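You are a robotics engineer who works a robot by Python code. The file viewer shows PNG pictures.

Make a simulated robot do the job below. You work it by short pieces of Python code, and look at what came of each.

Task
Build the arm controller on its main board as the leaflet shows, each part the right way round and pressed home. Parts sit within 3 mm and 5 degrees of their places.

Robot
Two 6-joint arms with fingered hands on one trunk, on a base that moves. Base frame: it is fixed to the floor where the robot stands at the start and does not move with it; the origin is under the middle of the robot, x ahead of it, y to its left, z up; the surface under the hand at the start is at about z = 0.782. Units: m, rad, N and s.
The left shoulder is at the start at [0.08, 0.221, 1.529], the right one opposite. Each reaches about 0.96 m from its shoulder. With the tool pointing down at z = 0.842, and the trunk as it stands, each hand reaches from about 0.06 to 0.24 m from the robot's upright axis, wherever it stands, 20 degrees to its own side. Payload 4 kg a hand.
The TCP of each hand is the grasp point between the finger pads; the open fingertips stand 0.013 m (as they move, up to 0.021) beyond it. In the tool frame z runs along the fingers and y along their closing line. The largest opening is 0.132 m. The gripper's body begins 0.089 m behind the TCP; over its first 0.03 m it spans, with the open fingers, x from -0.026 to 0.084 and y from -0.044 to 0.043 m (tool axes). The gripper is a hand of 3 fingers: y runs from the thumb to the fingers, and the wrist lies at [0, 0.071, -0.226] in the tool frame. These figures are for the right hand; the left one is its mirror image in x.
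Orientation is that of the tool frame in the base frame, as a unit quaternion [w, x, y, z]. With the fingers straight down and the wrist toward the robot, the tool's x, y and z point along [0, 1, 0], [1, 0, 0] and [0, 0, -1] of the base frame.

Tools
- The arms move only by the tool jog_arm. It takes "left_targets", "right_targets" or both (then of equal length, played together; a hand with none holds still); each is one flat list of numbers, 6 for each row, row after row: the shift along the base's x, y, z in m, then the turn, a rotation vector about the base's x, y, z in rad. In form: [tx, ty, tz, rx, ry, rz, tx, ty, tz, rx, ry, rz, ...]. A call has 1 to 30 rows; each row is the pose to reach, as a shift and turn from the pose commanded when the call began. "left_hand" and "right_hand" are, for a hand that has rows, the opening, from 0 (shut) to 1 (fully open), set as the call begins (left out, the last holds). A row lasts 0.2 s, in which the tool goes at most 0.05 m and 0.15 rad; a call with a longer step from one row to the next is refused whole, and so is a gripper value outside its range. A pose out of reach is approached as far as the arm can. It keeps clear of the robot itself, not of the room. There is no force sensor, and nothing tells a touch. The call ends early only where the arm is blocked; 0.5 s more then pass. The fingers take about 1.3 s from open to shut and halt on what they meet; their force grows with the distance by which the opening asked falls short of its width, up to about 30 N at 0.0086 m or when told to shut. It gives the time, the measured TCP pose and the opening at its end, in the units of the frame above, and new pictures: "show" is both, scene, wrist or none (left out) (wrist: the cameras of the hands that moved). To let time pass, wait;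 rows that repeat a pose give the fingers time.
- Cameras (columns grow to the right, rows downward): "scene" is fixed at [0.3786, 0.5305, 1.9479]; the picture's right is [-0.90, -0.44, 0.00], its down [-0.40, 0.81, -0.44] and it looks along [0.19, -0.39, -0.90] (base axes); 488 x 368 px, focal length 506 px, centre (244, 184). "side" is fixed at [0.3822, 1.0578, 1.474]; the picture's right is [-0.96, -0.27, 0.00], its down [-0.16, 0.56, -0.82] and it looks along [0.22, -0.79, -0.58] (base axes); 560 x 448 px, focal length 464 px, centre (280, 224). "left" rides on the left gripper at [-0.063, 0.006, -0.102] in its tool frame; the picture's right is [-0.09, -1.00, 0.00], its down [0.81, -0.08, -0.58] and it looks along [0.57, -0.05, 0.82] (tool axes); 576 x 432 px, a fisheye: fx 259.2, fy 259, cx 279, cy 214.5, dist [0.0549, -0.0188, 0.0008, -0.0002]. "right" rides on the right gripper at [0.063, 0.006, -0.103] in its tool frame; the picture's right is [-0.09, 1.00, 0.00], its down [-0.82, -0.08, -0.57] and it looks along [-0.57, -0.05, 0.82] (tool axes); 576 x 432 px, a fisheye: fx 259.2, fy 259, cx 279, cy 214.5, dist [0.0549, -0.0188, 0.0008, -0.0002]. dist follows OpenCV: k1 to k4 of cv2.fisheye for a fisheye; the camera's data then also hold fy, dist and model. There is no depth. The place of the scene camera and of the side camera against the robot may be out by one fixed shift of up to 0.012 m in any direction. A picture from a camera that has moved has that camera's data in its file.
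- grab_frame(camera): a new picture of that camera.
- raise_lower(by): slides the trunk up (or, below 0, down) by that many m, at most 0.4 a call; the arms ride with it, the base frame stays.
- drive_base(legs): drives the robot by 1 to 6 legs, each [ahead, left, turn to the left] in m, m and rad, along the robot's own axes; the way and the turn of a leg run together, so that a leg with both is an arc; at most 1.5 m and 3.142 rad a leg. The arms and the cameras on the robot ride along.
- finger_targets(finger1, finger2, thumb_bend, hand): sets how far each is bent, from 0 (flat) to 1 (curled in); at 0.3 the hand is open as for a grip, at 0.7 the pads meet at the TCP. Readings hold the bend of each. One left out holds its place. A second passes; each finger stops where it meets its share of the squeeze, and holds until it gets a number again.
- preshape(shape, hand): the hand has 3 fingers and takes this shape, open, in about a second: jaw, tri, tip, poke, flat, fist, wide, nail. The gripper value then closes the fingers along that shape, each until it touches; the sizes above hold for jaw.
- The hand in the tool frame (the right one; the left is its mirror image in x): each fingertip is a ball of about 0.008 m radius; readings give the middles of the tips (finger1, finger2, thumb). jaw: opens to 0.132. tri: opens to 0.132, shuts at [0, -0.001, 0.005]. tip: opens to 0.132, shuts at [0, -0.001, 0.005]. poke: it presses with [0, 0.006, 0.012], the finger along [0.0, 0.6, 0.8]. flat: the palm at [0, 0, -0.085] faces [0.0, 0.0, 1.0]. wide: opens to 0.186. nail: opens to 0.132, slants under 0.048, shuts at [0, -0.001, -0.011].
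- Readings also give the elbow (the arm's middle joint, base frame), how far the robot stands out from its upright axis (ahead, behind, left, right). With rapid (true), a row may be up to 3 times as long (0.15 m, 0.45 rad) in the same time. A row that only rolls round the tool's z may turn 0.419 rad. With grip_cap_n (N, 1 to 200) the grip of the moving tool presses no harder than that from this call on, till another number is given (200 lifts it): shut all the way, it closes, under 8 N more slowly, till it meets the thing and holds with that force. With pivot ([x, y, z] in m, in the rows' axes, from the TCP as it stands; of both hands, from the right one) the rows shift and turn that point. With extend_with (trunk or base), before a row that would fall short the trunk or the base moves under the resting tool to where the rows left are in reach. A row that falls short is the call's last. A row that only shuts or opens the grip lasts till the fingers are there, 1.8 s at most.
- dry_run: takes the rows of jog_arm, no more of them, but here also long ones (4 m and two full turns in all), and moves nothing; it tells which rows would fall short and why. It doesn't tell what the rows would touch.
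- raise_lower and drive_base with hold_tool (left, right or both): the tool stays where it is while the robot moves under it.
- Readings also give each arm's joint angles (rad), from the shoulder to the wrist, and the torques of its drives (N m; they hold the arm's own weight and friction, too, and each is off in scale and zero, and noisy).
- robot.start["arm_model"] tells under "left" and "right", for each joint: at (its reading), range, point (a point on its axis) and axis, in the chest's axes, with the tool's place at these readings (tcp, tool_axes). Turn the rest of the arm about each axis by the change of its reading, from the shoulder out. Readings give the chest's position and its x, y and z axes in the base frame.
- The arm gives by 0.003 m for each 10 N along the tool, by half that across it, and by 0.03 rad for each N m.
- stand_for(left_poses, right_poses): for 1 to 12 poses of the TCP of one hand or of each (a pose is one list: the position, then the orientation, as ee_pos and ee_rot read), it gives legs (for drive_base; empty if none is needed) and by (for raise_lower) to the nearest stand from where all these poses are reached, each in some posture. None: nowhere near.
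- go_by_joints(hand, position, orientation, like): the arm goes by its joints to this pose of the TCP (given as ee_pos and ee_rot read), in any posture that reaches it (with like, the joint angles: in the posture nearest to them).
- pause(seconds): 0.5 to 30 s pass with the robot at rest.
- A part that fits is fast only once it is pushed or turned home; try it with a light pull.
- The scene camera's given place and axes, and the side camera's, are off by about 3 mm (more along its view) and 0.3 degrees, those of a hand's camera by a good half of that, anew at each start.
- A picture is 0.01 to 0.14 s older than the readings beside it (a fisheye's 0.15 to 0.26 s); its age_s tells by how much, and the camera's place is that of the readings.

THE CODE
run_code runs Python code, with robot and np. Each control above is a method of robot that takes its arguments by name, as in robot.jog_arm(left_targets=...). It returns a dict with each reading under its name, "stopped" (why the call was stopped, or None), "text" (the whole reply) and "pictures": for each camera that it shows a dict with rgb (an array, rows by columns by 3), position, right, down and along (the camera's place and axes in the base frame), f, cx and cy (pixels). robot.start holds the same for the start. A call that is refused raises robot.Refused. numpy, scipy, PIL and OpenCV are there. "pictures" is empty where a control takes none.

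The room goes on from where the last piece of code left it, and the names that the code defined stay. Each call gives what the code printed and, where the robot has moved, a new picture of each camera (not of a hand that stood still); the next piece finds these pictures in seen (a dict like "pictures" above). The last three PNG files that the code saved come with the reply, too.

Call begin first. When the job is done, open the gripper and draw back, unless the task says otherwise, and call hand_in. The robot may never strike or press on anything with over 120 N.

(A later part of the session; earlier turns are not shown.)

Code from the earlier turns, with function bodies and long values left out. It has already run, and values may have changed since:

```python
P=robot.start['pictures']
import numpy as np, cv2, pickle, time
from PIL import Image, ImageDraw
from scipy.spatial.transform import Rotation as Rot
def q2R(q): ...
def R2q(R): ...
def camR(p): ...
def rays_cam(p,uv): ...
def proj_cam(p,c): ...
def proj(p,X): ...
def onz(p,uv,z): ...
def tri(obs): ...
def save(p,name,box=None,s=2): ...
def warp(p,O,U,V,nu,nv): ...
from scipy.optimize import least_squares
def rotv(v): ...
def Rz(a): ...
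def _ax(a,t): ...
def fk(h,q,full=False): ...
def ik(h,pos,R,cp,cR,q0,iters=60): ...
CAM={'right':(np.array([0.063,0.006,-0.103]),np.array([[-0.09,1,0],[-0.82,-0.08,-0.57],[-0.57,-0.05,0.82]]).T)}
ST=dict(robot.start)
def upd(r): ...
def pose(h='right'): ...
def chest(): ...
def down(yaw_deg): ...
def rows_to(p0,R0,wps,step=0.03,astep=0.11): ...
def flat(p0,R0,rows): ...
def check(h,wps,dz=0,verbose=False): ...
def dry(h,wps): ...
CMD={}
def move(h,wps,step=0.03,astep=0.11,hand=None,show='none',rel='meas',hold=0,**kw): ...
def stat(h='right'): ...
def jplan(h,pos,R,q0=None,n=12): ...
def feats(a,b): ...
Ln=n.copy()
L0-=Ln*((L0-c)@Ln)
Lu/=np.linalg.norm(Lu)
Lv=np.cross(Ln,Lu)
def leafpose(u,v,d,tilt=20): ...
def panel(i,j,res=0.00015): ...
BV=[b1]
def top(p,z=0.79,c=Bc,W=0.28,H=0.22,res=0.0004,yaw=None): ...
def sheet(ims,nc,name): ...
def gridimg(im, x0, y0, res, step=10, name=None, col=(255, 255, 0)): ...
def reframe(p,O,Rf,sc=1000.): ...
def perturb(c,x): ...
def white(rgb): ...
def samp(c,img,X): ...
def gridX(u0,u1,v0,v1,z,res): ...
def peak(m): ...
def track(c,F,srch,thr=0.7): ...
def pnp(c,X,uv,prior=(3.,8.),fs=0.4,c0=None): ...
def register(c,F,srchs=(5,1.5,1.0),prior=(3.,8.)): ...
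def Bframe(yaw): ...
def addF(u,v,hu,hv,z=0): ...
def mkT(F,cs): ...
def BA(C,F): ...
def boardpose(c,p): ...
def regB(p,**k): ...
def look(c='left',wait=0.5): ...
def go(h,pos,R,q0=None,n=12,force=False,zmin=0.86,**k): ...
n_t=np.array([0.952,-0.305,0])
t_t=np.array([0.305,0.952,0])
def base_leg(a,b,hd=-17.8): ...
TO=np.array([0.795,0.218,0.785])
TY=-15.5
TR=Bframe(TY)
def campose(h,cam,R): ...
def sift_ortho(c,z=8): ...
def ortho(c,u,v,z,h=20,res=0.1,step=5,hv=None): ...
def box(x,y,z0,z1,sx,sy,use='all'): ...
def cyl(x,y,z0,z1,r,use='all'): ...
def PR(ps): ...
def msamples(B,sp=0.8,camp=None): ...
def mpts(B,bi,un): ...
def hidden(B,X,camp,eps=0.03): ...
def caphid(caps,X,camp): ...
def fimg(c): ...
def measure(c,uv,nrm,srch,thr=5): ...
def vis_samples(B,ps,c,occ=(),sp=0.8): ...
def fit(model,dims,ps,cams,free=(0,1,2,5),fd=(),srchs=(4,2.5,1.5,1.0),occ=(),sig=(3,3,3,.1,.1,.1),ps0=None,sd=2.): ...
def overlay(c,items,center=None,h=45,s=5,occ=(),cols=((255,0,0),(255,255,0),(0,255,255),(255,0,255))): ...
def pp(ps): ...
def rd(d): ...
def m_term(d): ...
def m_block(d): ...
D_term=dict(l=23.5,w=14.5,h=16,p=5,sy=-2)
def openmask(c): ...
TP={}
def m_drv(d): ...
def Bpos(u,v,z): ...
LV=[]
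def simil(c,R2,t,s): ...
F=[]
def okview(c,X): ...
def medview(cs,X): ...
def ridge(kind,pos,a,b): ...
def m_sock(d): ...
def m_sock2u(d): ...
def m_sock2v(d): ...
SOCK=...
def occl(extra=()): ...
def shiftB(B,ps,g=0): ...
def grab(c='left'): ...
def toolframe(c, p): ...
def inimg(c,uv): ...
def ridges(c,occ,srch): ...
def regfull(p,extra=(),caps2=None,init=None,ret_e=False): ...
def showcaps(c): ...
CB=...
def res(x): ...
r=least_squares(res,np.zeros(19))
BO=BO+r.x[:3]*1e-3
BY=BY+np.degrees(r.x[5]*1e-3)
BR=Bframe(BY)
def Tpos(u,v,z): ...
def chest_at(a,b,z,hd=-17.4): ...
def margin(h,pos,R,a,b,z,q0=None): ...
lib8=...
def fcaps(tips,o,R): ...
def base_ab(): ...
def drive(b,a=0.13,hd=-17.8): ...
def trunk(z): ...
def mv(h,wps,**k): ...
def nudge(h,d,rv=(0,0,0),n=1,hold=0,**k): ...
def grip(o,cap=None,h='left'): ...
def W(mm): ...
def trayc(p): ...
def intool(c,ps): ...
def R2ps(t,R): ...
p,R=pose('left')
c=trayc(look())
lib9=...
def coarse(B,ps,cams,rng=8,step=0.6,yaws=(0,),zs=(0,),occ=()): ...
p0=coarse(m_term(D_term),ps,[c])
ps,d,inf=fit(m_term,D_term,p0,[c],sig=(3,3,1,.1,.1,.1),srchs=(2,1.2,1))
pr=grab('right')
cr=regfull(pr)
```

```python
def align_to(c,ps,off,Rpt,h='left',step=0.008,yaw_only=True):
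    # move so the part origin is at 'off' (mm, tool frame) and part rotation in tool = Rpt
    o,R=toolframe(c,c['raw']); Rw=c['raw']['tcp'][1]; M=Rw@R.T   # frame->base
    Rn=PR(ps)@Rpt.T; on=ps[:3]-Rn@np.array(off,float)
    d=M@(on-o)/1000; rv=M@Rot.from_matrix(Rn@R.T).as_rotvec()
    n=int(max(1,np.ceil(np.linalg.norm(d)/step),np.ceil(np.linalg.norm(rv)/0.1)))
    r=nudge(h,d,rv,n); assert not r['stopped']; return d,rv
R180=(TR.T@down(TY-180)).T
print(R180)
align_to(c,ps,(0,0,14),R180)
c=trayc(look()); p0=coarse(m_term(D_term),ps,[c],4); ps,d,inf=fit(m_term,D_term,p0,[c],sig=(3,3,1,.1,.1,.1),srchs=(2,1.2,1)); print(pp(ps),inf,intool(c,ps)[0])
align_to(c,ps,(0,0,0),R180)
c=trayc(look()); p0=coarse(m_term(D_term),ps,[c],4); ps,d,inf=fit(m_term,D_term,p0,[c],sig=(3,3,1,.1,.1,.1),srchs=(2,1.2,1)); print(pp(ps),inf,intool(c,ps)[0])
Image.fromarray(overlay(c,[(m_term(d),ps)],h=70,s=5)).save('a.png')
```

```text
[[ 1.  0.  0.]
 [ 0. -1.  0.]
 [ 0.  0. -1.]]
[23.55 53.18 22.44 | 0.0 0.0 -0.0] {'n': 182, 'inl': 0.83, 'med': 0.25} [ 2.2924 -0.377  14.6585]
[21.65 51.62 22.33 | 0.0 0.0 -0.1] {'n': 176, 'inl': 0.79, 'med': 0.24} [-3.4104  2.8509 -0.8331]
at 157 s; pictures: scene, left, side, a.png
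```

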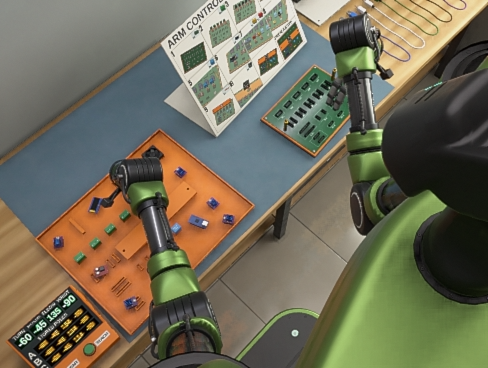

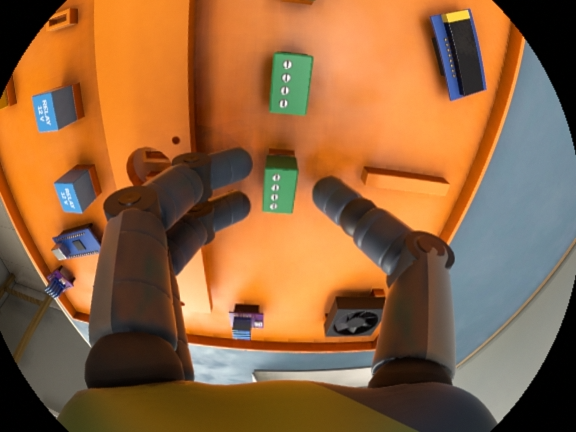

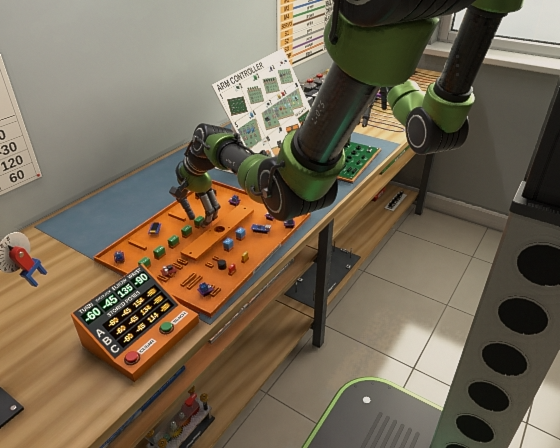

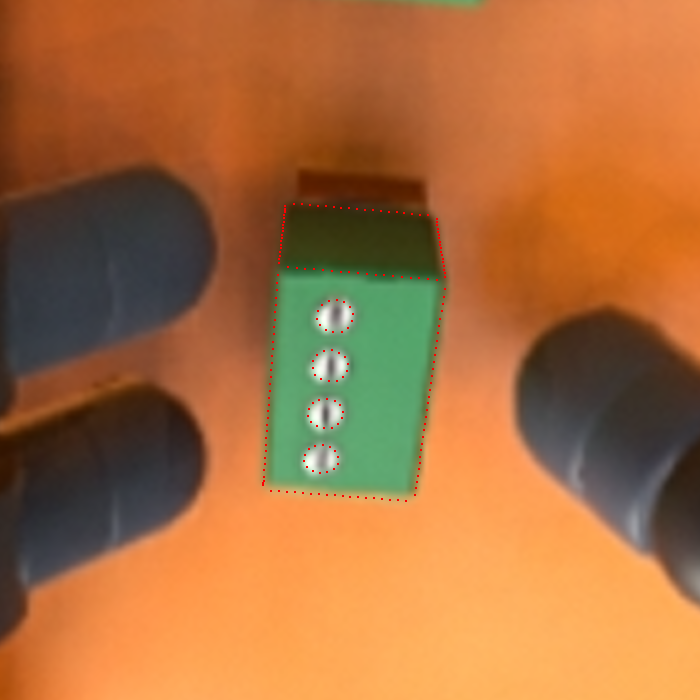

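```python
def seepart(model,D,ps,rng=4,yaws=(0,),**k):
    c=trayc(look()); p0=coarse(model(D),ps,[c],rng,yaws=yaws); kk=dict(sig=(3,3,1,.1,.1,.1),srchs=(2,1.2,1)); kk.update(k)
    ps,d,inf=fit(model,D,p0,[c],**kk); return c,ps,inf
nudge('left',[0,0,0.016],n=2)
prev=None
for d in [(0,0,0),(0,0,0),(2,0,0),(2,0,0),(-2,0,0),(-2,0,0),(0,2,0),(0,2,0),(0,-2,0),(0,-2,0),(0,0,2),(0,0,2),(0,0,-2),(0,0,-2),(.5,0,0),(.5,0,0),(.5,0,0),(-.5,0,0),(-.5,0,0),(-.5,0,0)]:
    nudge('left',TR@np.array(d)/1000)
    c,ps,inf=seepart(m_term,D_term,ps,sig=(3,3,3,.1,.1,.1)); o,R=toolframe(c,c['raw']); rel=o-ps[:3]
    print(d,'vis',rel.round(2),'step',None if prev is None else (rel-prev).round(2),'read',o.round(1),c['raw']['q'],ST['chest position'],inf['inl']); prev=rel
```

```text
(0, 0, 0) vis [ 2.86  3.05 16.29] step None read [24.9 55.8 38.5] [-0.454  0.386  0.     1.152 -0.384 -0.935 -2.519] [0.2565, 0.3653, 1.4325] 0.8
(0, 0, 0) vis [ 2.84  3.06 16.37] step [-0.02  0.01  0.08] read [24.9 55.8 38.5] [-0.454  0.386  0.     1.152 -0.384 -0.935 -2.519] [0.2565, 0.3653, 1.4325] 0.8
(2, 0, 0) vis [ 4.43  2.68 16.31] step [ 1.59 -0.39 -0.06] read [27.1 55.4 38.1] [-0.456  0.389  0.     1.148 -0.387 -0.935 -2.515] [0.2565, 0.3654, 1.4325] 0.82
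(2, 0, 0) vis [ 5.49  2.74 16.32] step [1.05 0.06 0.01] read [28.3 55.2 38.3] [-0.461  0.391  0.     1.147 -0.389 -0.937 -2.51 ] [0.2565, 0.3653, 1.4325] 0.8
(-2, 0, 0) vis [ 5.47  0.66 14.42] step [-0.02 -2.07 -1.89] read [26.4 53.  36.9] [-0.456  0.387  0.     1.15  -0.387 -0.935 -2.515] [0.2565, 0.3654, 1.4325] 0.78
(-2, 0, 0) vis [ 1.81  2.3  16.27] step [-3.66  1.64  1.85] read [24.  55.3 38.5] [-0.452  0.382  0.     1.157 -0.384 -0.937 -2.52 ] [0.2565, 0.3653, 1.4325] 0.78
(0, 2, 0) vis [ 3.1   2.88 15.88] step [ 1.29  0.57 -0.39] read [24.8 56.4 38.5] [-0.452  0.387  0.     1.15  -0.384 -0.935 -2.52 ] [0.2565, 0.3654, 1.4325] 0.79
(0, 2, 0) vis [ 2.07  6.43 17.32] step [-1.03  3.56  1.44] read [24.  59.5 39.3] [-0.449  0.394  0.     1.141 -0.382 -0.932 -2.522] [0.2565, 0.3653, 1.4325] 0.78
(0, -2, 0) vis [ 2.41  5.43 17.47] step [ 0.33 -1.    0.15] read [24.6 57.3 39.3] [-0.45   0.387  0.     1.15  -0.382 -0.935 -2.522] [0.2565, 0.3653, 1.4325] 0.82
(0, -2, 0) vis [ 1.16  1.77 16.92] step [-1.24 -3.65 -0.55] read [23.1 54.5 38.9] [-0.452  0.382  0.     1.161 -0.382 -0.939 -2.522] [0.2565, 0.3653, 1.4325] 0.82
(0, 0, 2) vis [ 0.85  0.6  18.15] step [-0.32 -1.17  1.22] read [23.1 55.  40.6] [-0.452  0.382  0.     1.164 -0.382 -0.942 -2.524] [0.2565, 0.3653, 1.4325] 0.8
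(0, 0, 2) vis [ 3.69  1.89 20.7 ] step [2.84 1.29 2.55] read [23.9 54.8 43. ] [-0.45   0.38   0.     1.173 -0.379 -0.949 -2.527] [0.2565, 0.3653, 1.4325] 0.82
(0, 0, -2) vis [ 2.44  2.25 18.07] step [-1.25  0.35 -2.64] read [24.2 54.9 40.7] [-0.45   0.382  0.     1.166 -0.38  -0.944 -2.525] [0.2565, 0.3654, 1.4325] 0.83
(0, 0, -2) vis [ 0.11  0.32 15.95] step [-2.34 -1.93 -2.12] read [22.5 54.3 39. ] [-0.452  0.38   0.     1.161 -0.382 -0.939 -2.522] [0.2565, 0.3654, 1.4325] 0.86
(0.5, 0, 0) vis [ 0.21  0.43 16.28] step [0.1  0.11 0.33] read [22.7 54.4 39.1] [-0.452  0.382  0.     1.159 -0.382 -0.939 -2.522] [0.2565, 0.3653, 1.4325] 0.8
(0.5, 0, 0) vis [ 1.69  1.78 16.67] step [1.48 1.35 0.39] read [24.8 54.2 39. ] [-0.454  0.386  0.     1.154 -0.386 -0.937 -2.519] [0.2565, 0.3653, 1.4325] 0.8
(0.5, 0, 0) vis [ 1.6   1.79 16.9 ] step [-0.09  0.02  0.24] read [24.8 54.2 39. ] [-0.454  0.386  0.     1.154 -0.386 -0.937 -2.519] [0.2565, 0.3653, 1.4325] 0.79
(-0.5, 0, 0) vis [ 1.62  1.79 16.79] step [ 0.02 -0.   -0.12] read [24.8 54.2 39. ] [-0.454  0.386  0.     1.154 -0.386 -0.937 -2.519] [0.2565, 0.3653, 1.4325] 0.81
(-0.5, 0, 0) vis [-0.34  1.44 15.36] step [-1.95 -0.35 -1.43] read [23.  54.3 37.9] [-0.454  0.382  0.     1.157 -0.384 -0.939 -2.52 ] [0.2565, 0.3653, 1.4325] 0.8
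(-0.5, 0, 0) vis [ 2.5   1.12 15.83] step [ 2.84 -0.32  0.47] read [25.1 54.5 37.7] [-0.452  0.386  0.     1.155 -0.382 -0.937 -2.522] [0.2565, 0.3653, 1.4325] 0.79
at 178 s; pictures: scene, left, side
```

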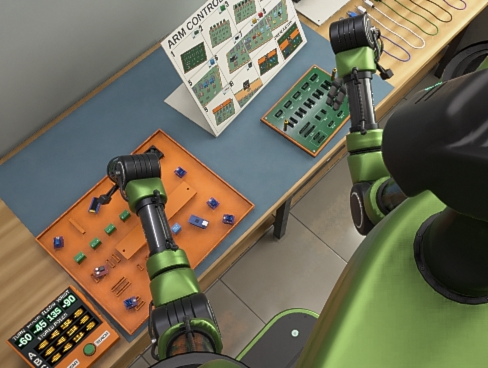

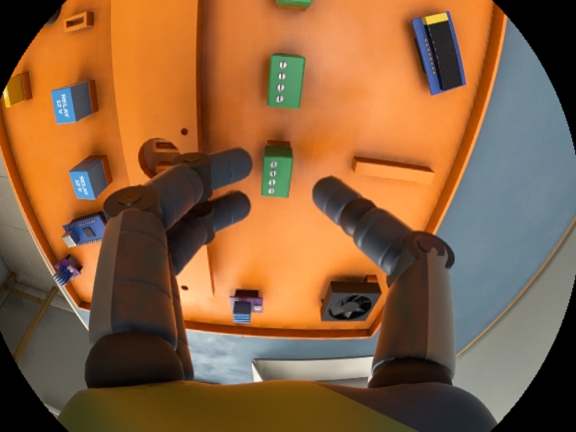

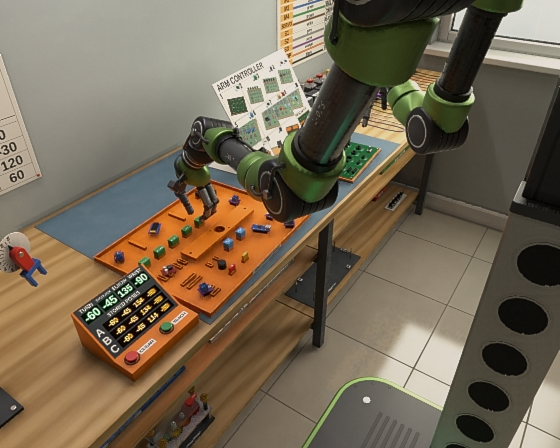

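```python
def rec(tag):
    global ps,prev
    c,ps,inf=seepart(m_term,D_term,ps,sig=(3,3,3,.1,.1,.1)); o,R=toolframe(c,c['raw']); rel=o-ps[:3]
    print(tag,'vis',rel.round(2),'step',(rel-prev).round(2),'read',o.round(1),c['raw']['q'],ST['chest position']); prev=rel
for i in range(5):
    upd(robot.jog_arm(left_targets=[0,0,0.006,0,0,0]*3+[0,0,0.004,0,0,0,0,0,0.002,0,0,0]+[0]*6)); rec('updown')
for by in (0.004,0.004,-0.004,-0.002,-0.001,-0.001):
    upd(robot.raise_lower(by=by)); rec('trunk %g'%by)
for i in range(6):
    nudge('left',TR@np.array([-0.3,0,0])/1000,hold=3); rec('small')
```

```text
updown vis [ 2.19  1.01 15.19] step [-0.32 -0.12 -0.64] read [24.7 54.4 37.4] [-0.45   0.384  0.     1.155 -0.382 -0.937 -2.522] [0.2565, 0.3653, 1.4325]
updown vis [ 2.61  0.62 14.87] step [ 0.42 -0.39 -0.31] read [25.  53.9 37.3] [-0.452  0.384  0.     1.155 -0.384 -0.937 -2.52 ] [0.2565, 0.3654, 1.4325]
updown vis [ 2.65  0.8  15.56] step [0.05 0.18 0.69] read [25.2 53.3 37.8] [-0.452  0.38   0.     1.162 -0.382 -0.941 -2.522] [0.2565, 0.3653, 1.4325]
updown vis [ 2.88  1.27 15.33] step [ 0.23  0.47 -0.23] read [25.4 53.6 37.7] [-0.452  0.382  0.     1.159 -0.382 -0.939 -2.522] [0.2565, 0.3654, 1.4325]
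updown vis [ 1.9   2.87 15.72] step [-0.98  1.6   0.39] read [23.9 55.7 38.6] [-0.452  0.384  0.     1.155 -0.384 -0.937 -2.52 ] [0.2565, 0.3653, 1.4325]
trunk 0.004 vis [ 1.86  2.46 19.5 ] step [-0.04 -0.41  3.78] read [24.5 54.9 41.9] [-0.452  0.382  0.     1.169 -0.38  -0.948 -2.525] [0.2565, 0.3653, 1.4325]
trunk 0.004 vis [ 2.24  1.65 24.38] step [ 0.38 -0.81  4.89] read [24.4 55.2 46.6] [-0.452  0.382  0.     1.173 -0.379 -0.951 -2.527] [0.257, 0.3661, 1.4348]
trunk -0.004 vis [ 4.21  1.71 22.5 ] step [ 1.97  0.06 -1.88] read [26.  54.6 42.9] [-0.452  0.384  0.     1.157 -0.382 -0.939 -2.522] [0.257, 0.3661, 1.4348]
trunk -0.002 vis [ 2.73  1.09 18.49] step [-1.48 -0.62 -4.01] read [24.6 54.2 39.5] [-0.452  0.384  0.     1.162 -0.382 -0.944 -2.524] [0.2562, 0.3663, 1.4317]
trunk -0.001 vis [ 2.59  2.43 16.25] step [-0.13  1.34 -2.24] read [24.1 56.  39. ] [-0.452  0.382  0.     1.162 -0.382 -0.942 -2.524] [0.2562, 0.3664, 1.4317]
trunk -0.001 vis [ 3.04  1.75 16.71] step [ 0.44 -0.68  0.47] read [25.4 55.  37.9] [-0.452  0.386  0.     1.155 -0.384 -0.937 -2.522] [0.2562, 0.3663, 1.4317]
small vis [ 2.7   1.79 17.27] step [-0.34  0.04  0.56] read [25.4 55.  37.8] [-0.452  0.386  0.     1.155 -0.382 -0.937 -2.522] [0.2562, 0.3663, 1.4317]
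small vis [ 0.95  0.3  14.8 ] step [-1.75 -1.49 -2.47] read [23.1 54.9 38.5] [-0.45   0.382  0.     1.159 -0.382 -0.939 -2.522] [0.2562, 0.3664, 1.4317]
small vis [ 1.21  1.36 15.26] step [0.26 1.06 0.45] read [23.2 53.6 37.7] [-0.449  0.382  0.     1.161 -0.38  -0.939 -2.525] [0.2562, 0.3664, 1.4317]
small vis [ 1.12  1.37 15.46] step [-0.09  0.01  0.2 ] read [23.2 53.6 37.7] [-0.449  0.382  0.     1.161 -0.38  -0.939 -2.525] [0.2562, 0.3664, 1.4317]
small vis [ 1.05  1.38 15.71] step [-0.07  0.02  0.25] read [23.2 53.6 37.7] [-0.449  0.382  0.     1.161 -0.38  -0.939 -2.525] [0.2562, 0.3664, 1.4317]
small vis [ 0.99  1.37 15.78] step [-0.05 -0.01  0.07] read [23.2 53.6 37.7] [-0.449  0.382  0.     1.161 -0.38  -0.939 -2.525] [0.2562, 0.3664, 1.4317]
at 205 s; pictures: scene, side
```

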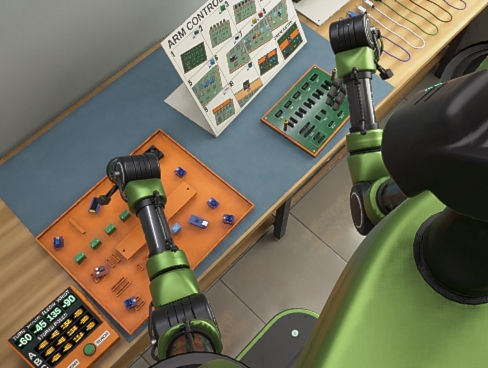

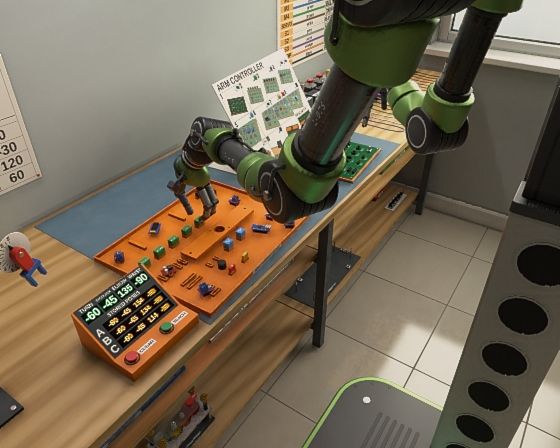

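```python
def servo_part(model,D,ps,off,Rpt,tol=(0.8,1.0,1.0),n=8,gain=0.7,verbose=True,**k):
    for i in range(n):
        c,ps,inf=seepart(model,D,ps,**k); t,Rr_=intool(c,ps); e=t-np.array(off); ang=np.degrees(Rot.from_matrix(Rr_@Rpt.T).as_rotvec())
        if verbose: print('  err',e.round(2),ang.round(1),inf)
        assert inf['inl']>0.45,'bad fit'
        if (np.abs(e)<tol).all() and abs(ang[2])<1: break
        g=1 if np.abs(e).max()>5 else gain
        align_to(c,ps,t-g*e if np.abs(e).max()<=5 else off,Rpt)
    return c,ps
c,ps=servo_part(m_term,D_term,ps,(0,0,0),R180)
r=grip(0,15); print(r['left_grip_width'],r['left_fingertips'],r['left_bend'])
c,ps,inf=seepart(m_term,D_term,ps,free=(0,1,2,3,4,5)); print(pp(ps),inf,pp(R2ps(*[a@b if a is not None else b for a,b in zip((R180.T,R180.T),intool(c,ps))])))
im1=overlay(c,[(m_term(D_term),ps)],h=60,s=5)
HOLD=intool(c,ps)
nudge('left',[0,0,0.024],n=6)
def seeheld(c,model,D,hold,**k):
    o,R=toolframe(c,c['raw']); p0=R2ps(o+R@hold[0],R@hold[1]); kk=dict(free=(0,1,2,3,4,5),sig=(1,1,1,.03,.03,.03),srchs=(2.5,1.5,1)); kk.update(k)
    return fit(model,D,p0,[c],**kk)
def hp(hold,Rpt): return pp(R2ps(Rpt.T@hold[0],Rpt.T@hold[1]))
c=trayc(look()); ps,d,inf=seeheld(c,m_term,D_term,HOLD); HOLD=intool(c,ps); print(pp(ps),inf,hp(HOLD,R180),ST['left_grip_width'])
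sheet([im1,overlay(c,[(m_term(D_term),ps)],h=60,s=5)],2,'a.png')
```

```text
err [-1.04  1.37 15.7 ] [-0.   0.  -0.1] {'n': 182, 'inl': 0.84, 'med': 0.27}
  err [ 0.89 -0.84  0.79] [-0.   0.  -0.4] {'n': 181, 'inl': 0.8, 'med': 0.23}
  err [ 2.25  0.45 -1.17] [ 0. -0.  0.] {'n': 182, 'inl': 0.79, 'med': 0.22}
  err [-1.12  1.03  0.05] [-0.   0.   0.2] {'n': 182, 'inl': 0.78, 'med': 0.27}
  err [-1.74 -0.36  0.48] [0.  0.  0.3] {'n': 188, 'inl': 0.8, 'med': 0.22}
  err [1.16 1.05 0.32] [ 0.1  0.2 -0.6] {'n': 178, 'inl': 0.84, 'med': 0.26}
  err [-0.02  1.55 -1.03] [-0.2 -0.1  0.2] {'n': 177, 'inl': 0.82, 'med': 0.25}
  err [ 0.23 -1.51 -0.03] [ 0.3 -0.2  0.6] {'n': 222, 'inl': 0.8, 'med': 0.27}
0.0133 [[-0.012, 0.0133, 0.0049], [0.0116, 0.0136, 0.0048], [0.0008, -0.0132, 0.0034]] [0.67, 0.67, 0.67]
[23.41 51.94 21.75 | 2.9 2.0 1.0] {'n': 117, 'inl': 0.81, 'med': 0.2} [0.57 -1.50 -1.35 | 3.0 1.8 1.2]
[22.17 52.21 45.26 | 3.4 2.5 0.7] {'n': 129, 'inl': 0.83, 'med': 0.2} [-0.50 -1.50 0.55 | 3.4 2.1 0.9] 0.0133
at 218 s; pictures: scene, left, side, a.png
```

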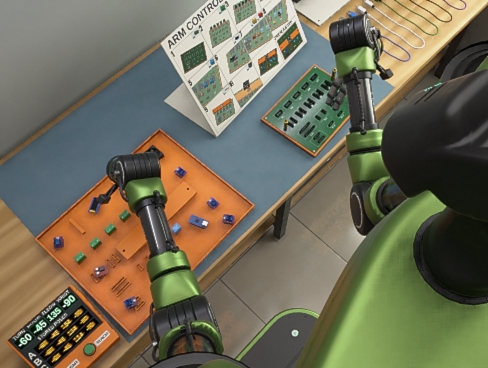

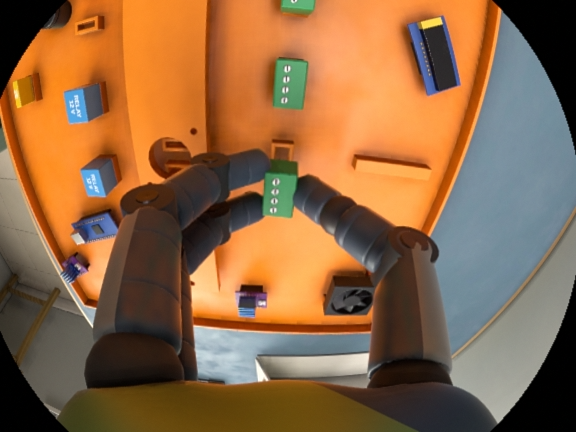

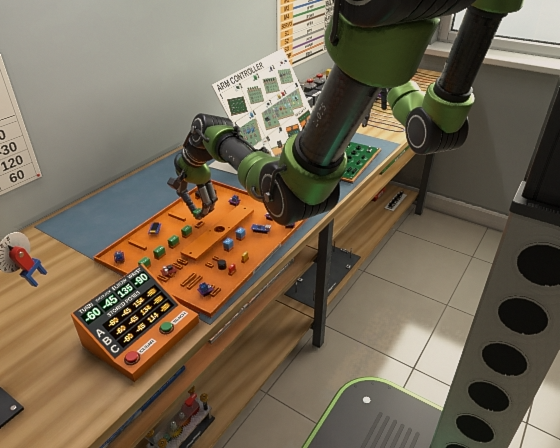

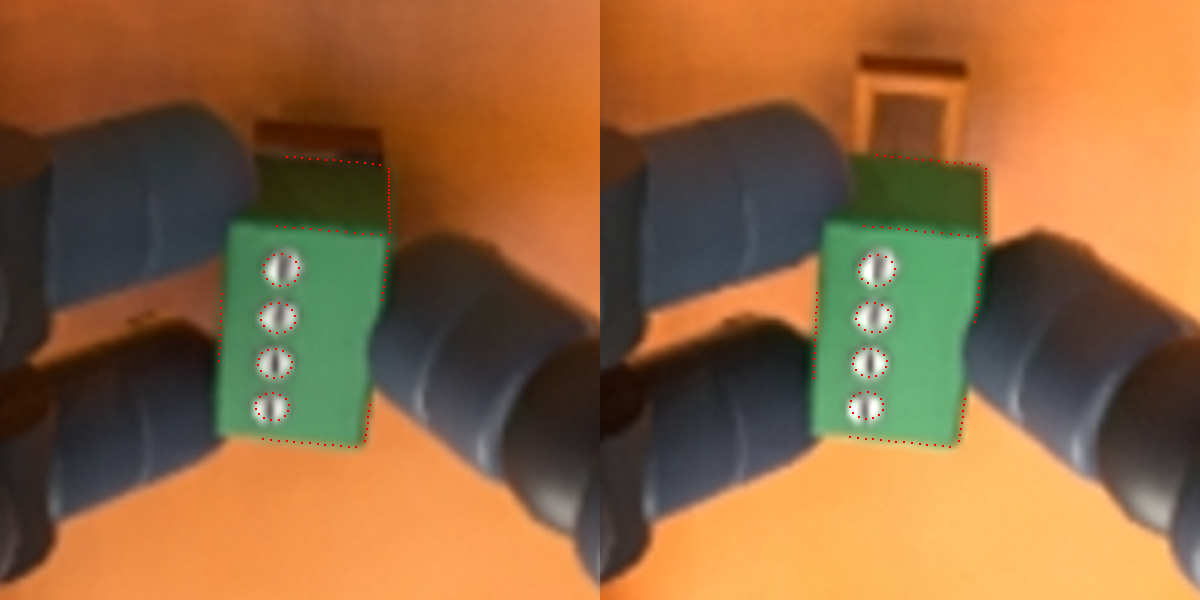

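```python
p,R=pose('left'); mv('left',[(p*[1,1,0]+[0,0,0.90],R)])
drive(0.02); stat('left'); stat('right')
def obspose(u,v,z,tilt=25,yaw=0):
    Rw=down(BY+180+yaw); R=rotv(-Rw[:,1]*np.radians(tilt))@Rw
    return campose('right',Bpos(u,v,z),R)
p,R=obspose(260,40,115,25,5); print(BR.T@(p-BO),BR.T@R[:,2])
w,qb,e,m=jplan('right',p+[0,0,0.1],R,[0.3,0.3,0,1.5,0.5,-1.0,2.5],n=20); print(qb,e,m)
for a,b in w: print((BR.T@(a-BO)*1000).round(),(BR.T@b[:,2]).round(2))
print(dry('right',w))
```

```text
base [  0.125   0.019 -17.762] None
left [ 0.7153 -0.2071  0.9009] yaw 164.2 z [ 0.0004  0.0028 -1.    ] w 0.0124 q [-0.447  0.37   0.     1.407 -0.332 -1.155 -2.628] chest [0.1307, -0.0245, 1.4309] t 222.2
right [ 0.3474 -0.6613  0.95  ] yaw 69.7 z [-0.0007 -0.0039 -1.    ] w 0.1312 q [ 0.661  0.122  0.     1.894 -0.553 -1.566 -2.309] chest [0.1307, -0.0245, 1.4309] t 222.2
[0.1594 0.0369 0.0493] [-0.421  -0.0368 -0.9063]
[ 0.3581  0.1522  0.      1.7645  0.6472 -1.4294  2.8586] 8.658290105398054e-06 0.14333147295669102
[417. -80. 157.] [-0.01  0.2  -0.98]
[410. -44. 160.] [-0.    0.38 -0.92]
[406. -11. 168.] [ 0.03  0.54 -0.84]
[405.  17. 179.] [ 0.08  0.66 -0.74]
[406.  40. 190.] [ 0.15  0.75 -0.64]
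[409.  57. 201.] [ 0.23  0.81 -0.54]
[413.  69. 210.] [ 0.33  0.82 -0.46]
[417.  75. 215.] [ 0.43  0.8  -0.41]
[420.  77. 216.] [ 0.53  0.75 -0.39]
[421.  76. 213.] [ 0.61  0.68 -0.41]
[418.  71. 205.] [ 0.66  0.59 -0.46]
[409.  65. 193.] [ 0.69  0.49 -0.54]
[395.  58. 179.] [ 0.67  0.39 -0.64]
[375.  51. 165.] [ 0.61  0.29 -0.74]
[349.  45. 151.] [ 0.5   0.2  -0.84]
[317.  39. 140.] [ 0.36  0.12 -0.93]
[280.  36. 133.] [ 0.18  0.06 -0.98]
[241.  34. 132.] [-0.01  0.01 -1.  ]
[200.  34. 137.] [-0.22 -0.02 -0.98]
[159.  37. 149.] [-0.42 -0.04 -0.91]
right hand would fall short: row 13, 14, 15, 16, 17, 18, 19, 20 (row 13: joint 6 at its end (1 is at the shoulder); short by 0.006 m and 2.025 rad; another posture of the arm reaches the last pose; with extend_with the robot looks for a place from which the rows are in reach)
right fingertips at the last pose, as now bent (base frame): [[0.482, -0.439, 0.932], [0.486, -0.418, 0.943], [0.631, -0.451, 0.938]]
at 222 s; pictures: scene, right, left, side
```

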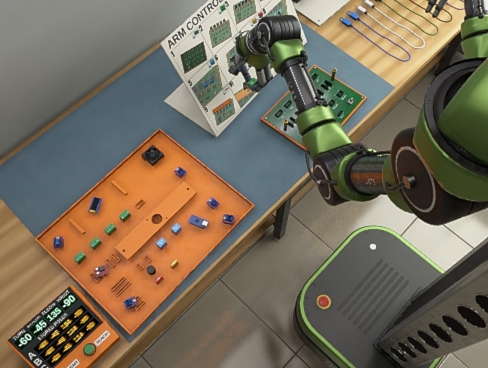

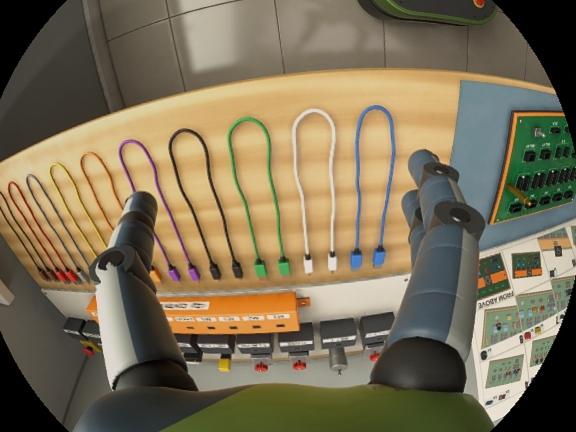

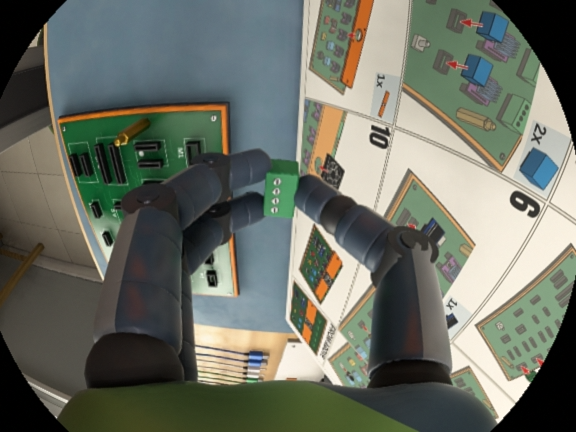

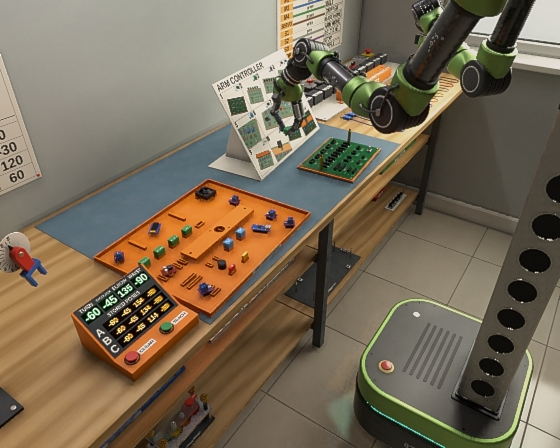

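```python
lib10=r'''
def handpts(h,p=None,R=None):
    if p is None: p,R=pose(h)
    o=[];
    for a,b,r in fcaps(ST[h+'_fingertips'],p*1000,R): o+=[(a/1000,r/1000),(b/1000,r/1000)]
    sx=1 if h=='right' else -1
    o+=[(p+R@[0,0,-0.12],0.055),(p+R@[sx*0.063,0.006,-0.11],0.028),(p+R@[0,0.071,-0.226],0.06)]
    return o
def leafgap(h,p=None,R=None,d=np.zeros(3)):
    g=9
    for x,r in handpts(h,p,R):
        y=x+d-L0; u,v,w=y@Lu,y@Lv,y@Ln
        du=max(-u,u-0.42,0); dv=max(v-0.30,0); g=min(g,np.sqrt(du*du+dv*dv+max(w,0)**2)-r)
    return g
def drive(b,a=0.13,hd=-17.8):
    assert min(pose('left')[0][2],pose('right')[0][2])>0.885
    a0,b0,_=base_ab()
    g=min(leafgap(h,d=((a-a0)*n_t+(b-b0)*t_t)*s) for h in('left','right') for s in np.linspace(0,1,12)); assert g>0.04,g
    r=upd(robot.drive_base(legs=[base_leg(a,b,hd)])); CMD.clear()
    print('base',np.round(base_ab(),3),r['stopped']); assert not r['stopped']
def mv(h,wps,gap=0.012,**k):
    c=check(h,wps)
    assert c['err']<0.001 and c['maxstep']<0.5,c
    g=min(leafgap(h,p,R) for p,R in rows_to(*pose(h),wps)); assert g>gap,g
    r=move(h,wps,**k); assert not r['stopped']
    assert np.linalg.norm(pose(h)[0]-wps[-1][0])<0.008,r['text']
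    return r
'''
open('lib10.py','w').write(lib10); exec(lib10)
print(leafgap('left'))
mv('left',[(Bpos(-40,40,105),down(BY-180))])
p=Bpos(400,-70,190); R=down(BY+180)
q,e,m=ik('right',p,R,*chest(),[0.6,0.15,0,1.8,0.6,-1.4,2.5]); print(q,e,m)
r=upd(robot.go_by_joints(hand='right',position=p.tolist(),orientation=R2q(R),like=q.tolist())); print(r['stopped']); stat('right')
for uu,vv,zz,tl,yw in [(260,40,115,25,5),(260,40,115,25,15),(260,62,115,15,10),(280,62,130,15,10),(280,70,130,10,12)]:
    p,R=obspose(uu,vv,zz,tl,yw); print((BR.T@(p-BO)*1000).round(),check('right',[(p+[0,0,.1],R),(p,R)]),leafgap('right',p,R))
```

```text
0.042541806656275286
[ 0.7851  0.1787  0.      1.9212  0.5034 -1.5924  2.431 ] 5.873365768298988e-07 0.4147095324915824
None
right [ 0.398  -0.6509  0.9807] yaw 166.2 z [-0.0053  0.0035 -1.    ] w 0.1312 q [ 0.796  0.178  0.     1.922  0.508 -1.597  2.428] chest [0.1305, -0.0266, 1.4313] t 229.5
[159.  37.  49.] {'err': 0.0, 'minmargin': 0.14, 'endmargin': 0.32, 'maxstep': np.float64(0.07), 'q': array([ 0.3557,  0.1246,  0.    ,  1.5065,  0.6912, -1.2033,  2.6774]), 'n': 13} 0.05851460408083862
[161.  19.  49.] {'err': 0.0, 'minmargin': 0.29, 'endmargin': 0.48, 'maxstep': np.float64(0.07), 'q': array([ 0.3785,  0.1405,  0.    ,  1.4867,  0.7499, -1.331 ,  2.5201]), 'n': 13} 0.07567973693774029
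[173.  52.  33.] {'err': 0.0, 'minmargin': 0.27, 'endmargin': 0.43, 'maxstep': np.float64(0.08), 'q': array([ 0.3012,  0.1522,  0.    ,  1.4629,  0.5818, -1.1441,  2.5751]), 'n': 13} 0.037715904637097716
[193.  52.  48.] {'err': 0.0, 'minmargin': 0.28, 'endmargin': 0.44, 'maxstep': np.float64(0.07), 'q': array([ 0.343 ,  0.1714,  0.    ,  1.482 ,  0.5902, -1.1991,  2.5604]), 'n': 13} 0.04553167443734206
[200.  59.  41.] {'err': 0.0, 'minmargin': 0.34, 'endmargin': 0.49, 'maxstep': np.float64(0.07), 'q': array([ 0.32  ,  0.1747,  0.    ,  1.4687,  0.538 , -1.159 ,  2.5104]), 'n': 13} 0.03672455100864047
at 229 s; pictures: scene, right, left, side
```

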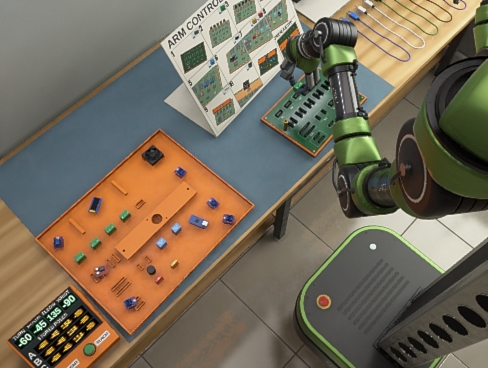

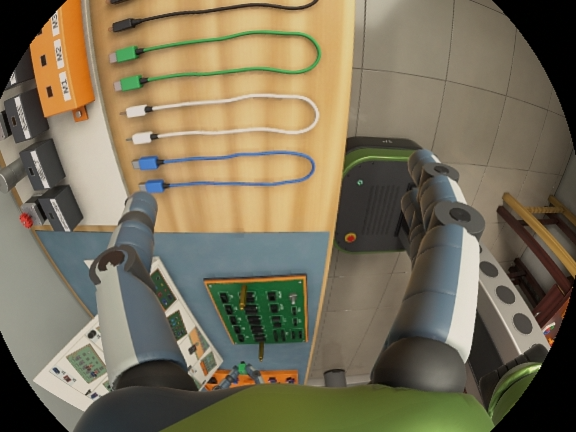

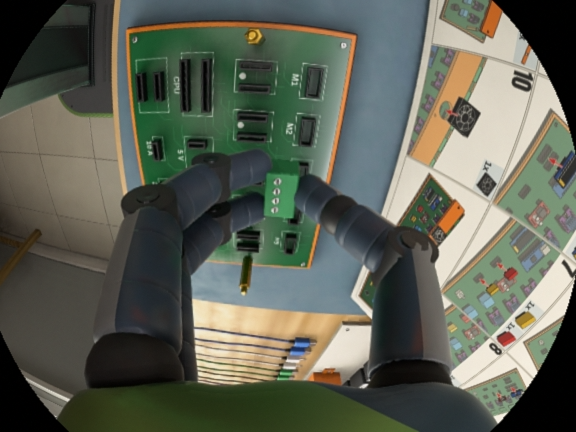

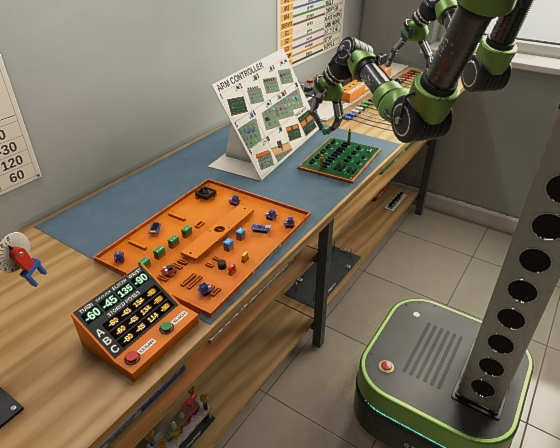

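```python
OBS=obspose(265,58,115,12,10); p,R=OBS; print((BR.T@(p-BO)*1000).round(),leafgap('right',p,R))
mv('right',[(p+[0,0,0.1],R),(p,R)])
mv('left',[(Bpos(60,62,90),down(BY-180)),(Bpos(80,62,50),down(BY-180))],step=0.015)
def both(model,D,hold,wait=0.5,right=True):
    pl=look('left',wait); c0=reframe(pl,BO,BR); o,R=toolframe(c0,pl); ex=shiftB(model(D),R2ps(o+R@hold[0],R@hold[1]),1.0) if hold is not None else []
    cl=regfull(pl,ex)
    if not right: return cl,None
    pr=grab('right'); cr=regfull(pr,ex,caps2=cl['caps']); return cl,cr
cl,cr=both(m_term,D_term,HOLD); print(cl['info'],cr['info'])
ps,d,inf=seeheld(cl,m_term,D_term,HOLD); print(pp(ps),inf)
sheet([overlay(c,[(m_term(D_term),ps),(SOCK,np.zeros(6))],h=60,s=6) for c in(cl,cr)],2,'a.png')
```

```text
[182.  49.  28.] 0.038438553350294065
np 8 nl 493 ne 447 med 0.14 np 6 nl 390 ne 463 med 0.16
[79.60 59.91 49.40 | 2.6 2.4 1.6] {'n': 58, 'inl': 0.31, 'med': 0.21}
at 236 s; pictures: scene, right, left, side, a.png
```

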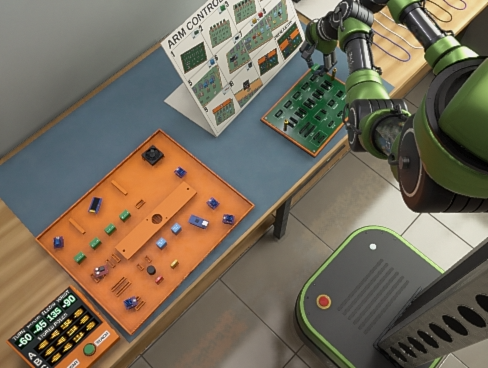

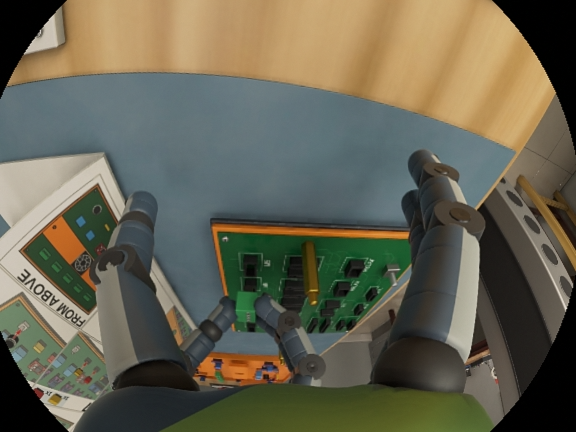

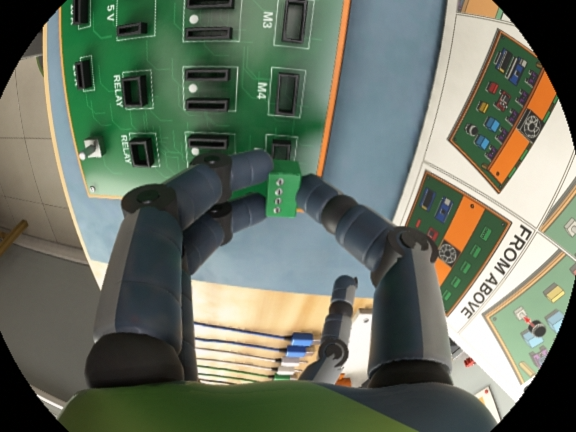

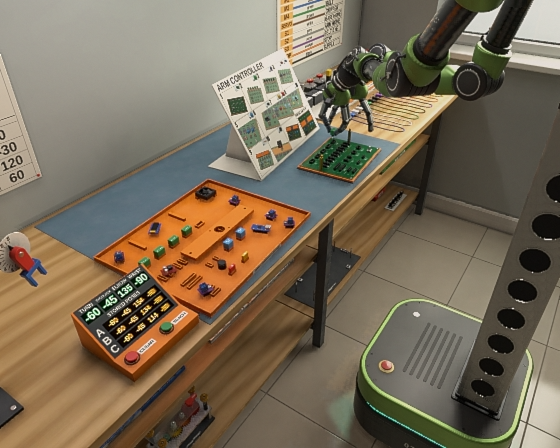

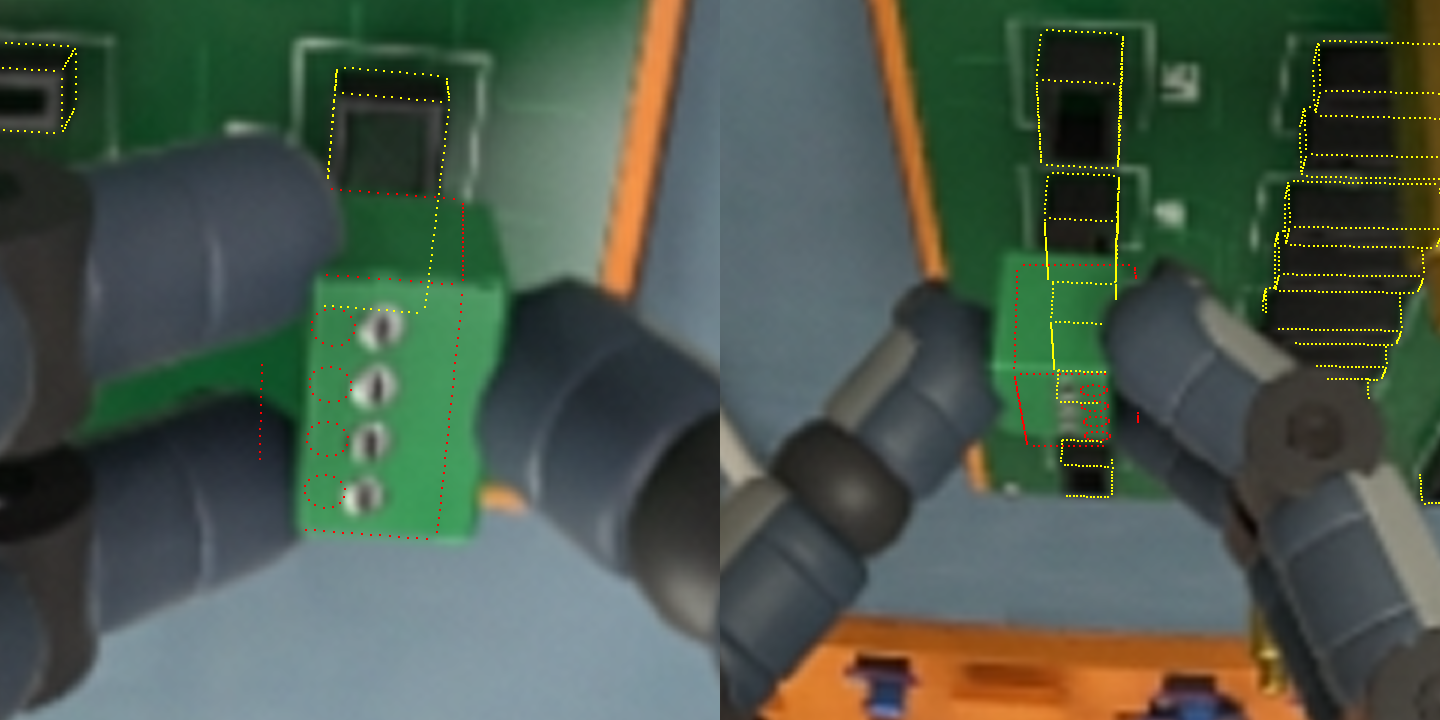

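```python
def heldfit(cams,model,D,hold,rng=5,**k):
    o,R=toolframe(cams[0],cams[0]['raw']); p0=R2ps(o+R@hold[0],R@hold[1]); p0=coarse(model(D),p0,cams[:1],rng,0.5)
    kk=dict(free=(0,1,2,3,4,5),sig=(2,2,2,.06,.06,.06),srchs=(2.5,1.5,1,1)); kk.update(k)
    return fit(model,D,p0,cams,**kk)
print(ST['left_fingertips'],ST['left_grip_width'],ST['left_bend'])
ps,d,inf=heldfit([cl,cr],m_term,D_term,HOLD); HOLD=intool(cl,ps); print(pp(ps),inf,hp(HOLD,R180))
ps2,d,inf=heldfit([cl,cr],m_term,D_term,HOLD,fd=('l','w','h','p','sy')); print(pp(ps2),rd(d),inf)
sheet([overlay(c,[(m_term(D_term),ps)],h=40,s=8) for c in(cl,cr)],2,'a.png')
for i in range(3):
    cl,cr=both(m_term,D_term,HOLD,2); ps,d,inf=heldfit([cl,cr],m_term,D_term,HOLD); HOLD=intool(cl,ps); print(pp(ps),inf,hp(HOLD,R180),ST['left_fingertips'])
```

```text
[[-0.0125, 0.0136, 0.0041], [0.0119, 0.0142, 0.0044], [-0.0003, -0.0142, 0.0038]] 0.0119 [0.67, 0.67, 0.67]
[79.62 63.25 48.75 | -2.7 0.2 0.2] {'n': 279, 'inl': 0.73, 'med': 0.24} [-0.98 1.31 -0.50 | -2.6 -0.1 0.3]
[79.73 63.24 48.88 | -1.2 -0.0 -0.1] {'l': 22.95, 'w': 14.19, 'h': 15.83, 'p': 5.02, 'sy': -2.05} {'n': 305, 'inl': 0.79, 'med': 0.2}
[80.06 63.00 48.36 | -0.7 2.3 0.6] {'n': 299, 'inl': 0.84, 'med': 0.2} [-0.61 1.08 -0.98 | -0.7 2.0 0.8] [[-0.0125, 0.0136, 0.0041], [0.0119, 0.0142, 0.0044], [-0.0003, -0.0142, 0.0038]]
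[80.07 62.99 48.36 | -1.0 2.3 0.5] {'n': 300, 'inl': 0.8, 'med': 0.23} [-0.62 1.06 -0.97 | -0.9 2.0 0.6] [[-0.0125, 0.0136, 0.0041], [0.0119, 0.0142, 0.0044], [-0.0003, -0.0142, 0.0038]]
[80.14 62.23 48.41 | 2.1 2.7 0.4] {'n': 269, 'inl': 0.86, 'med': 0.17} [-0.54 0.31 -0.91 | 2.2 2.4 0.6] [[-0.0125, 0.0141, 0.0046], [0.0119, 0.0139, 0.0053], [0.0003, -0.0132, 0.0026]]
at 242 s; pictures: scene, side, a.png
```

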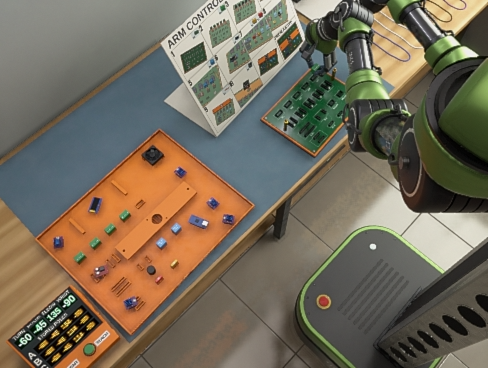

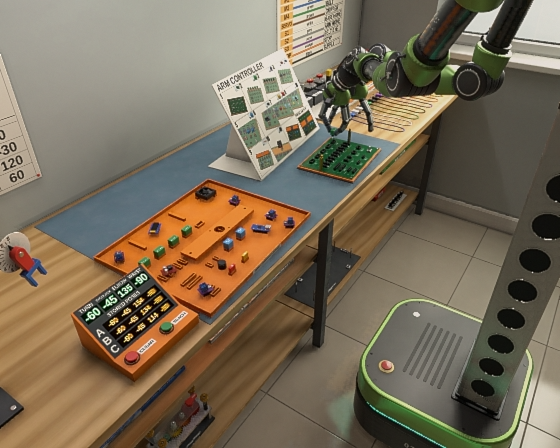

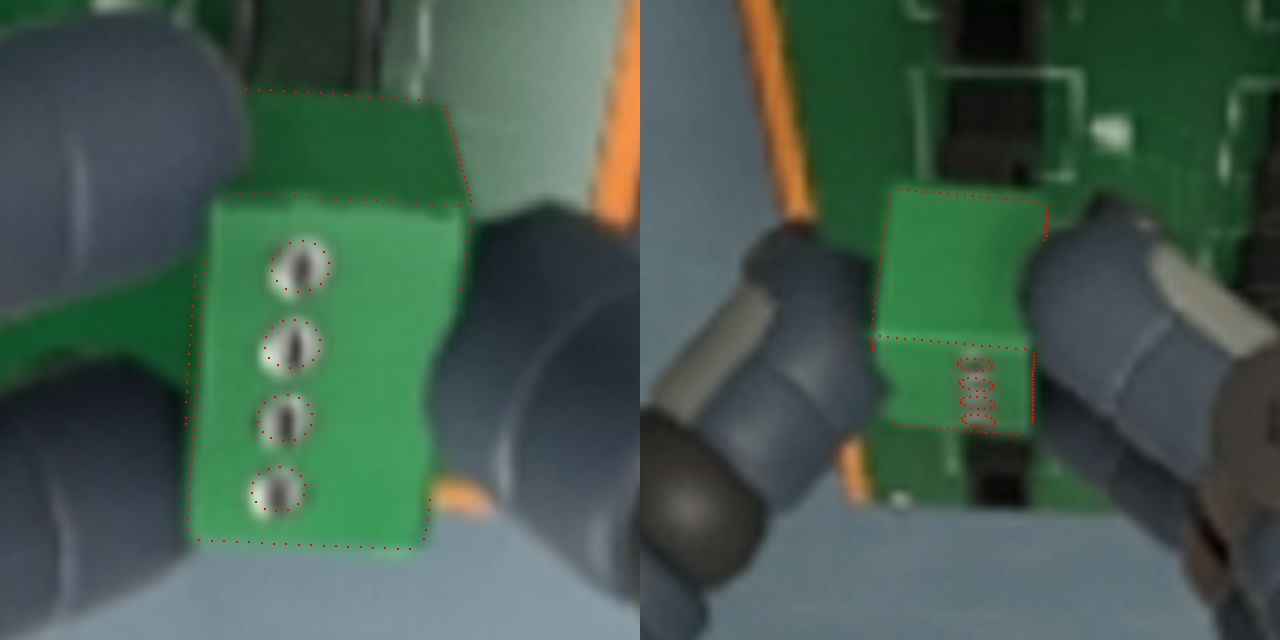

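```python
D_term.update(l=23,w=14.15,h=15.8,sy=-2.05)
def watch(n,dt=1.0):
    global HOLD,cl,cr,ps
    for i in range(n):
        cl,cr=both(m_term,D_term,HOLD,dt); ps,d,inf=heldfit([cl,cr],m_term,D_term,HOLD,rng=2); HOLD=intool(cl,ps); print(ST['clock'],pp(ps),inf['inl'],hp(HOLD,R180),ST['left_grip_width'])
watch(5)
grip(0,200); print('cap lifted'); watch(7)
sheet([overlay(c,[(m_term(D_term),ps)],h=40,s=8) for c in(cl,cr)],2,'a.png')
```

```text
242.7 [80.24 62.21 48.46 | 2.5 2.4 -0.2] 0.77 [-0.43 0.28 -0.87 | 2.6 2.2 -0.1] 0.0121
243.7 [80.25 62.20 48.45 | 2.5 2.5 -0.2] 0.79 [-0.42 0.28 -0.89 | 2.5 2.2 -0.0] 0.0121
244.7 [80.26 62.18 48.44 | 2.6 2.5 -0.2] 0.78 [-0.41 0.26 -0.90 | 2.7 2.2 -0.0] 0.0121
245.7 [80.26 62.21 48.43 | 2.6 2.5 -0.2] 0.78 [-0.41 0.28 -0.91 | 2.6 2.2 -0.1] 0.0121
246.7 [80.27 62.19 48.42 | 2.6 2.5 -0.3] 0.8 [-0.40 0.26 -0.90 | 2.7 2.2 -0.1] 0.0121
cap lifted
248.3 [79.82 61.88 49.23 | 3.1 0.8 0.3] 0.75 [-0.85 -0.05 -0.09 | 3.2 0.5 0.4] 0.0123
249.3 [79.80 61.87 49.31 | 3.1 0.8 0.3] 0.76 [-0.89 -0.06 -0.02 | 3.2 0.5 0.4] 0.0127
250.3 [79.86 61.90 49.40 | 3.1 0.9 0.4] 0.77 [-0.83 -0.02 0.09 | 3.2 0.6 0.5] 0.0127
251.3 [79.88 61.90 49.42 | 3.1 1.1 0.4] 0.77 [-0.80 -0.03 0.09 | 3.2 0.8 0.5] 0.0127
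252.3 [79.92 61.90 49.40 | 3.0 1.3 0.6] 0.75 [-0.75 -0.04 0.05 | 3.1 1.0 0.7] 0.0127
253.3 [79.85 61.96 49.39 | 3.7 1.2 0.1] 0.77 [-0.81 0.03 0.04 | 3.7 0.9 0.2] 0.0127
254.3 [79.86 61.99 49.35 | 3.5 1.1 -0.1] 0.77 [-0.81 0.05 0.01 | 3.6 0.9 0.1] 0.0127
at 254 s; pictures: scene, side, a.png
```

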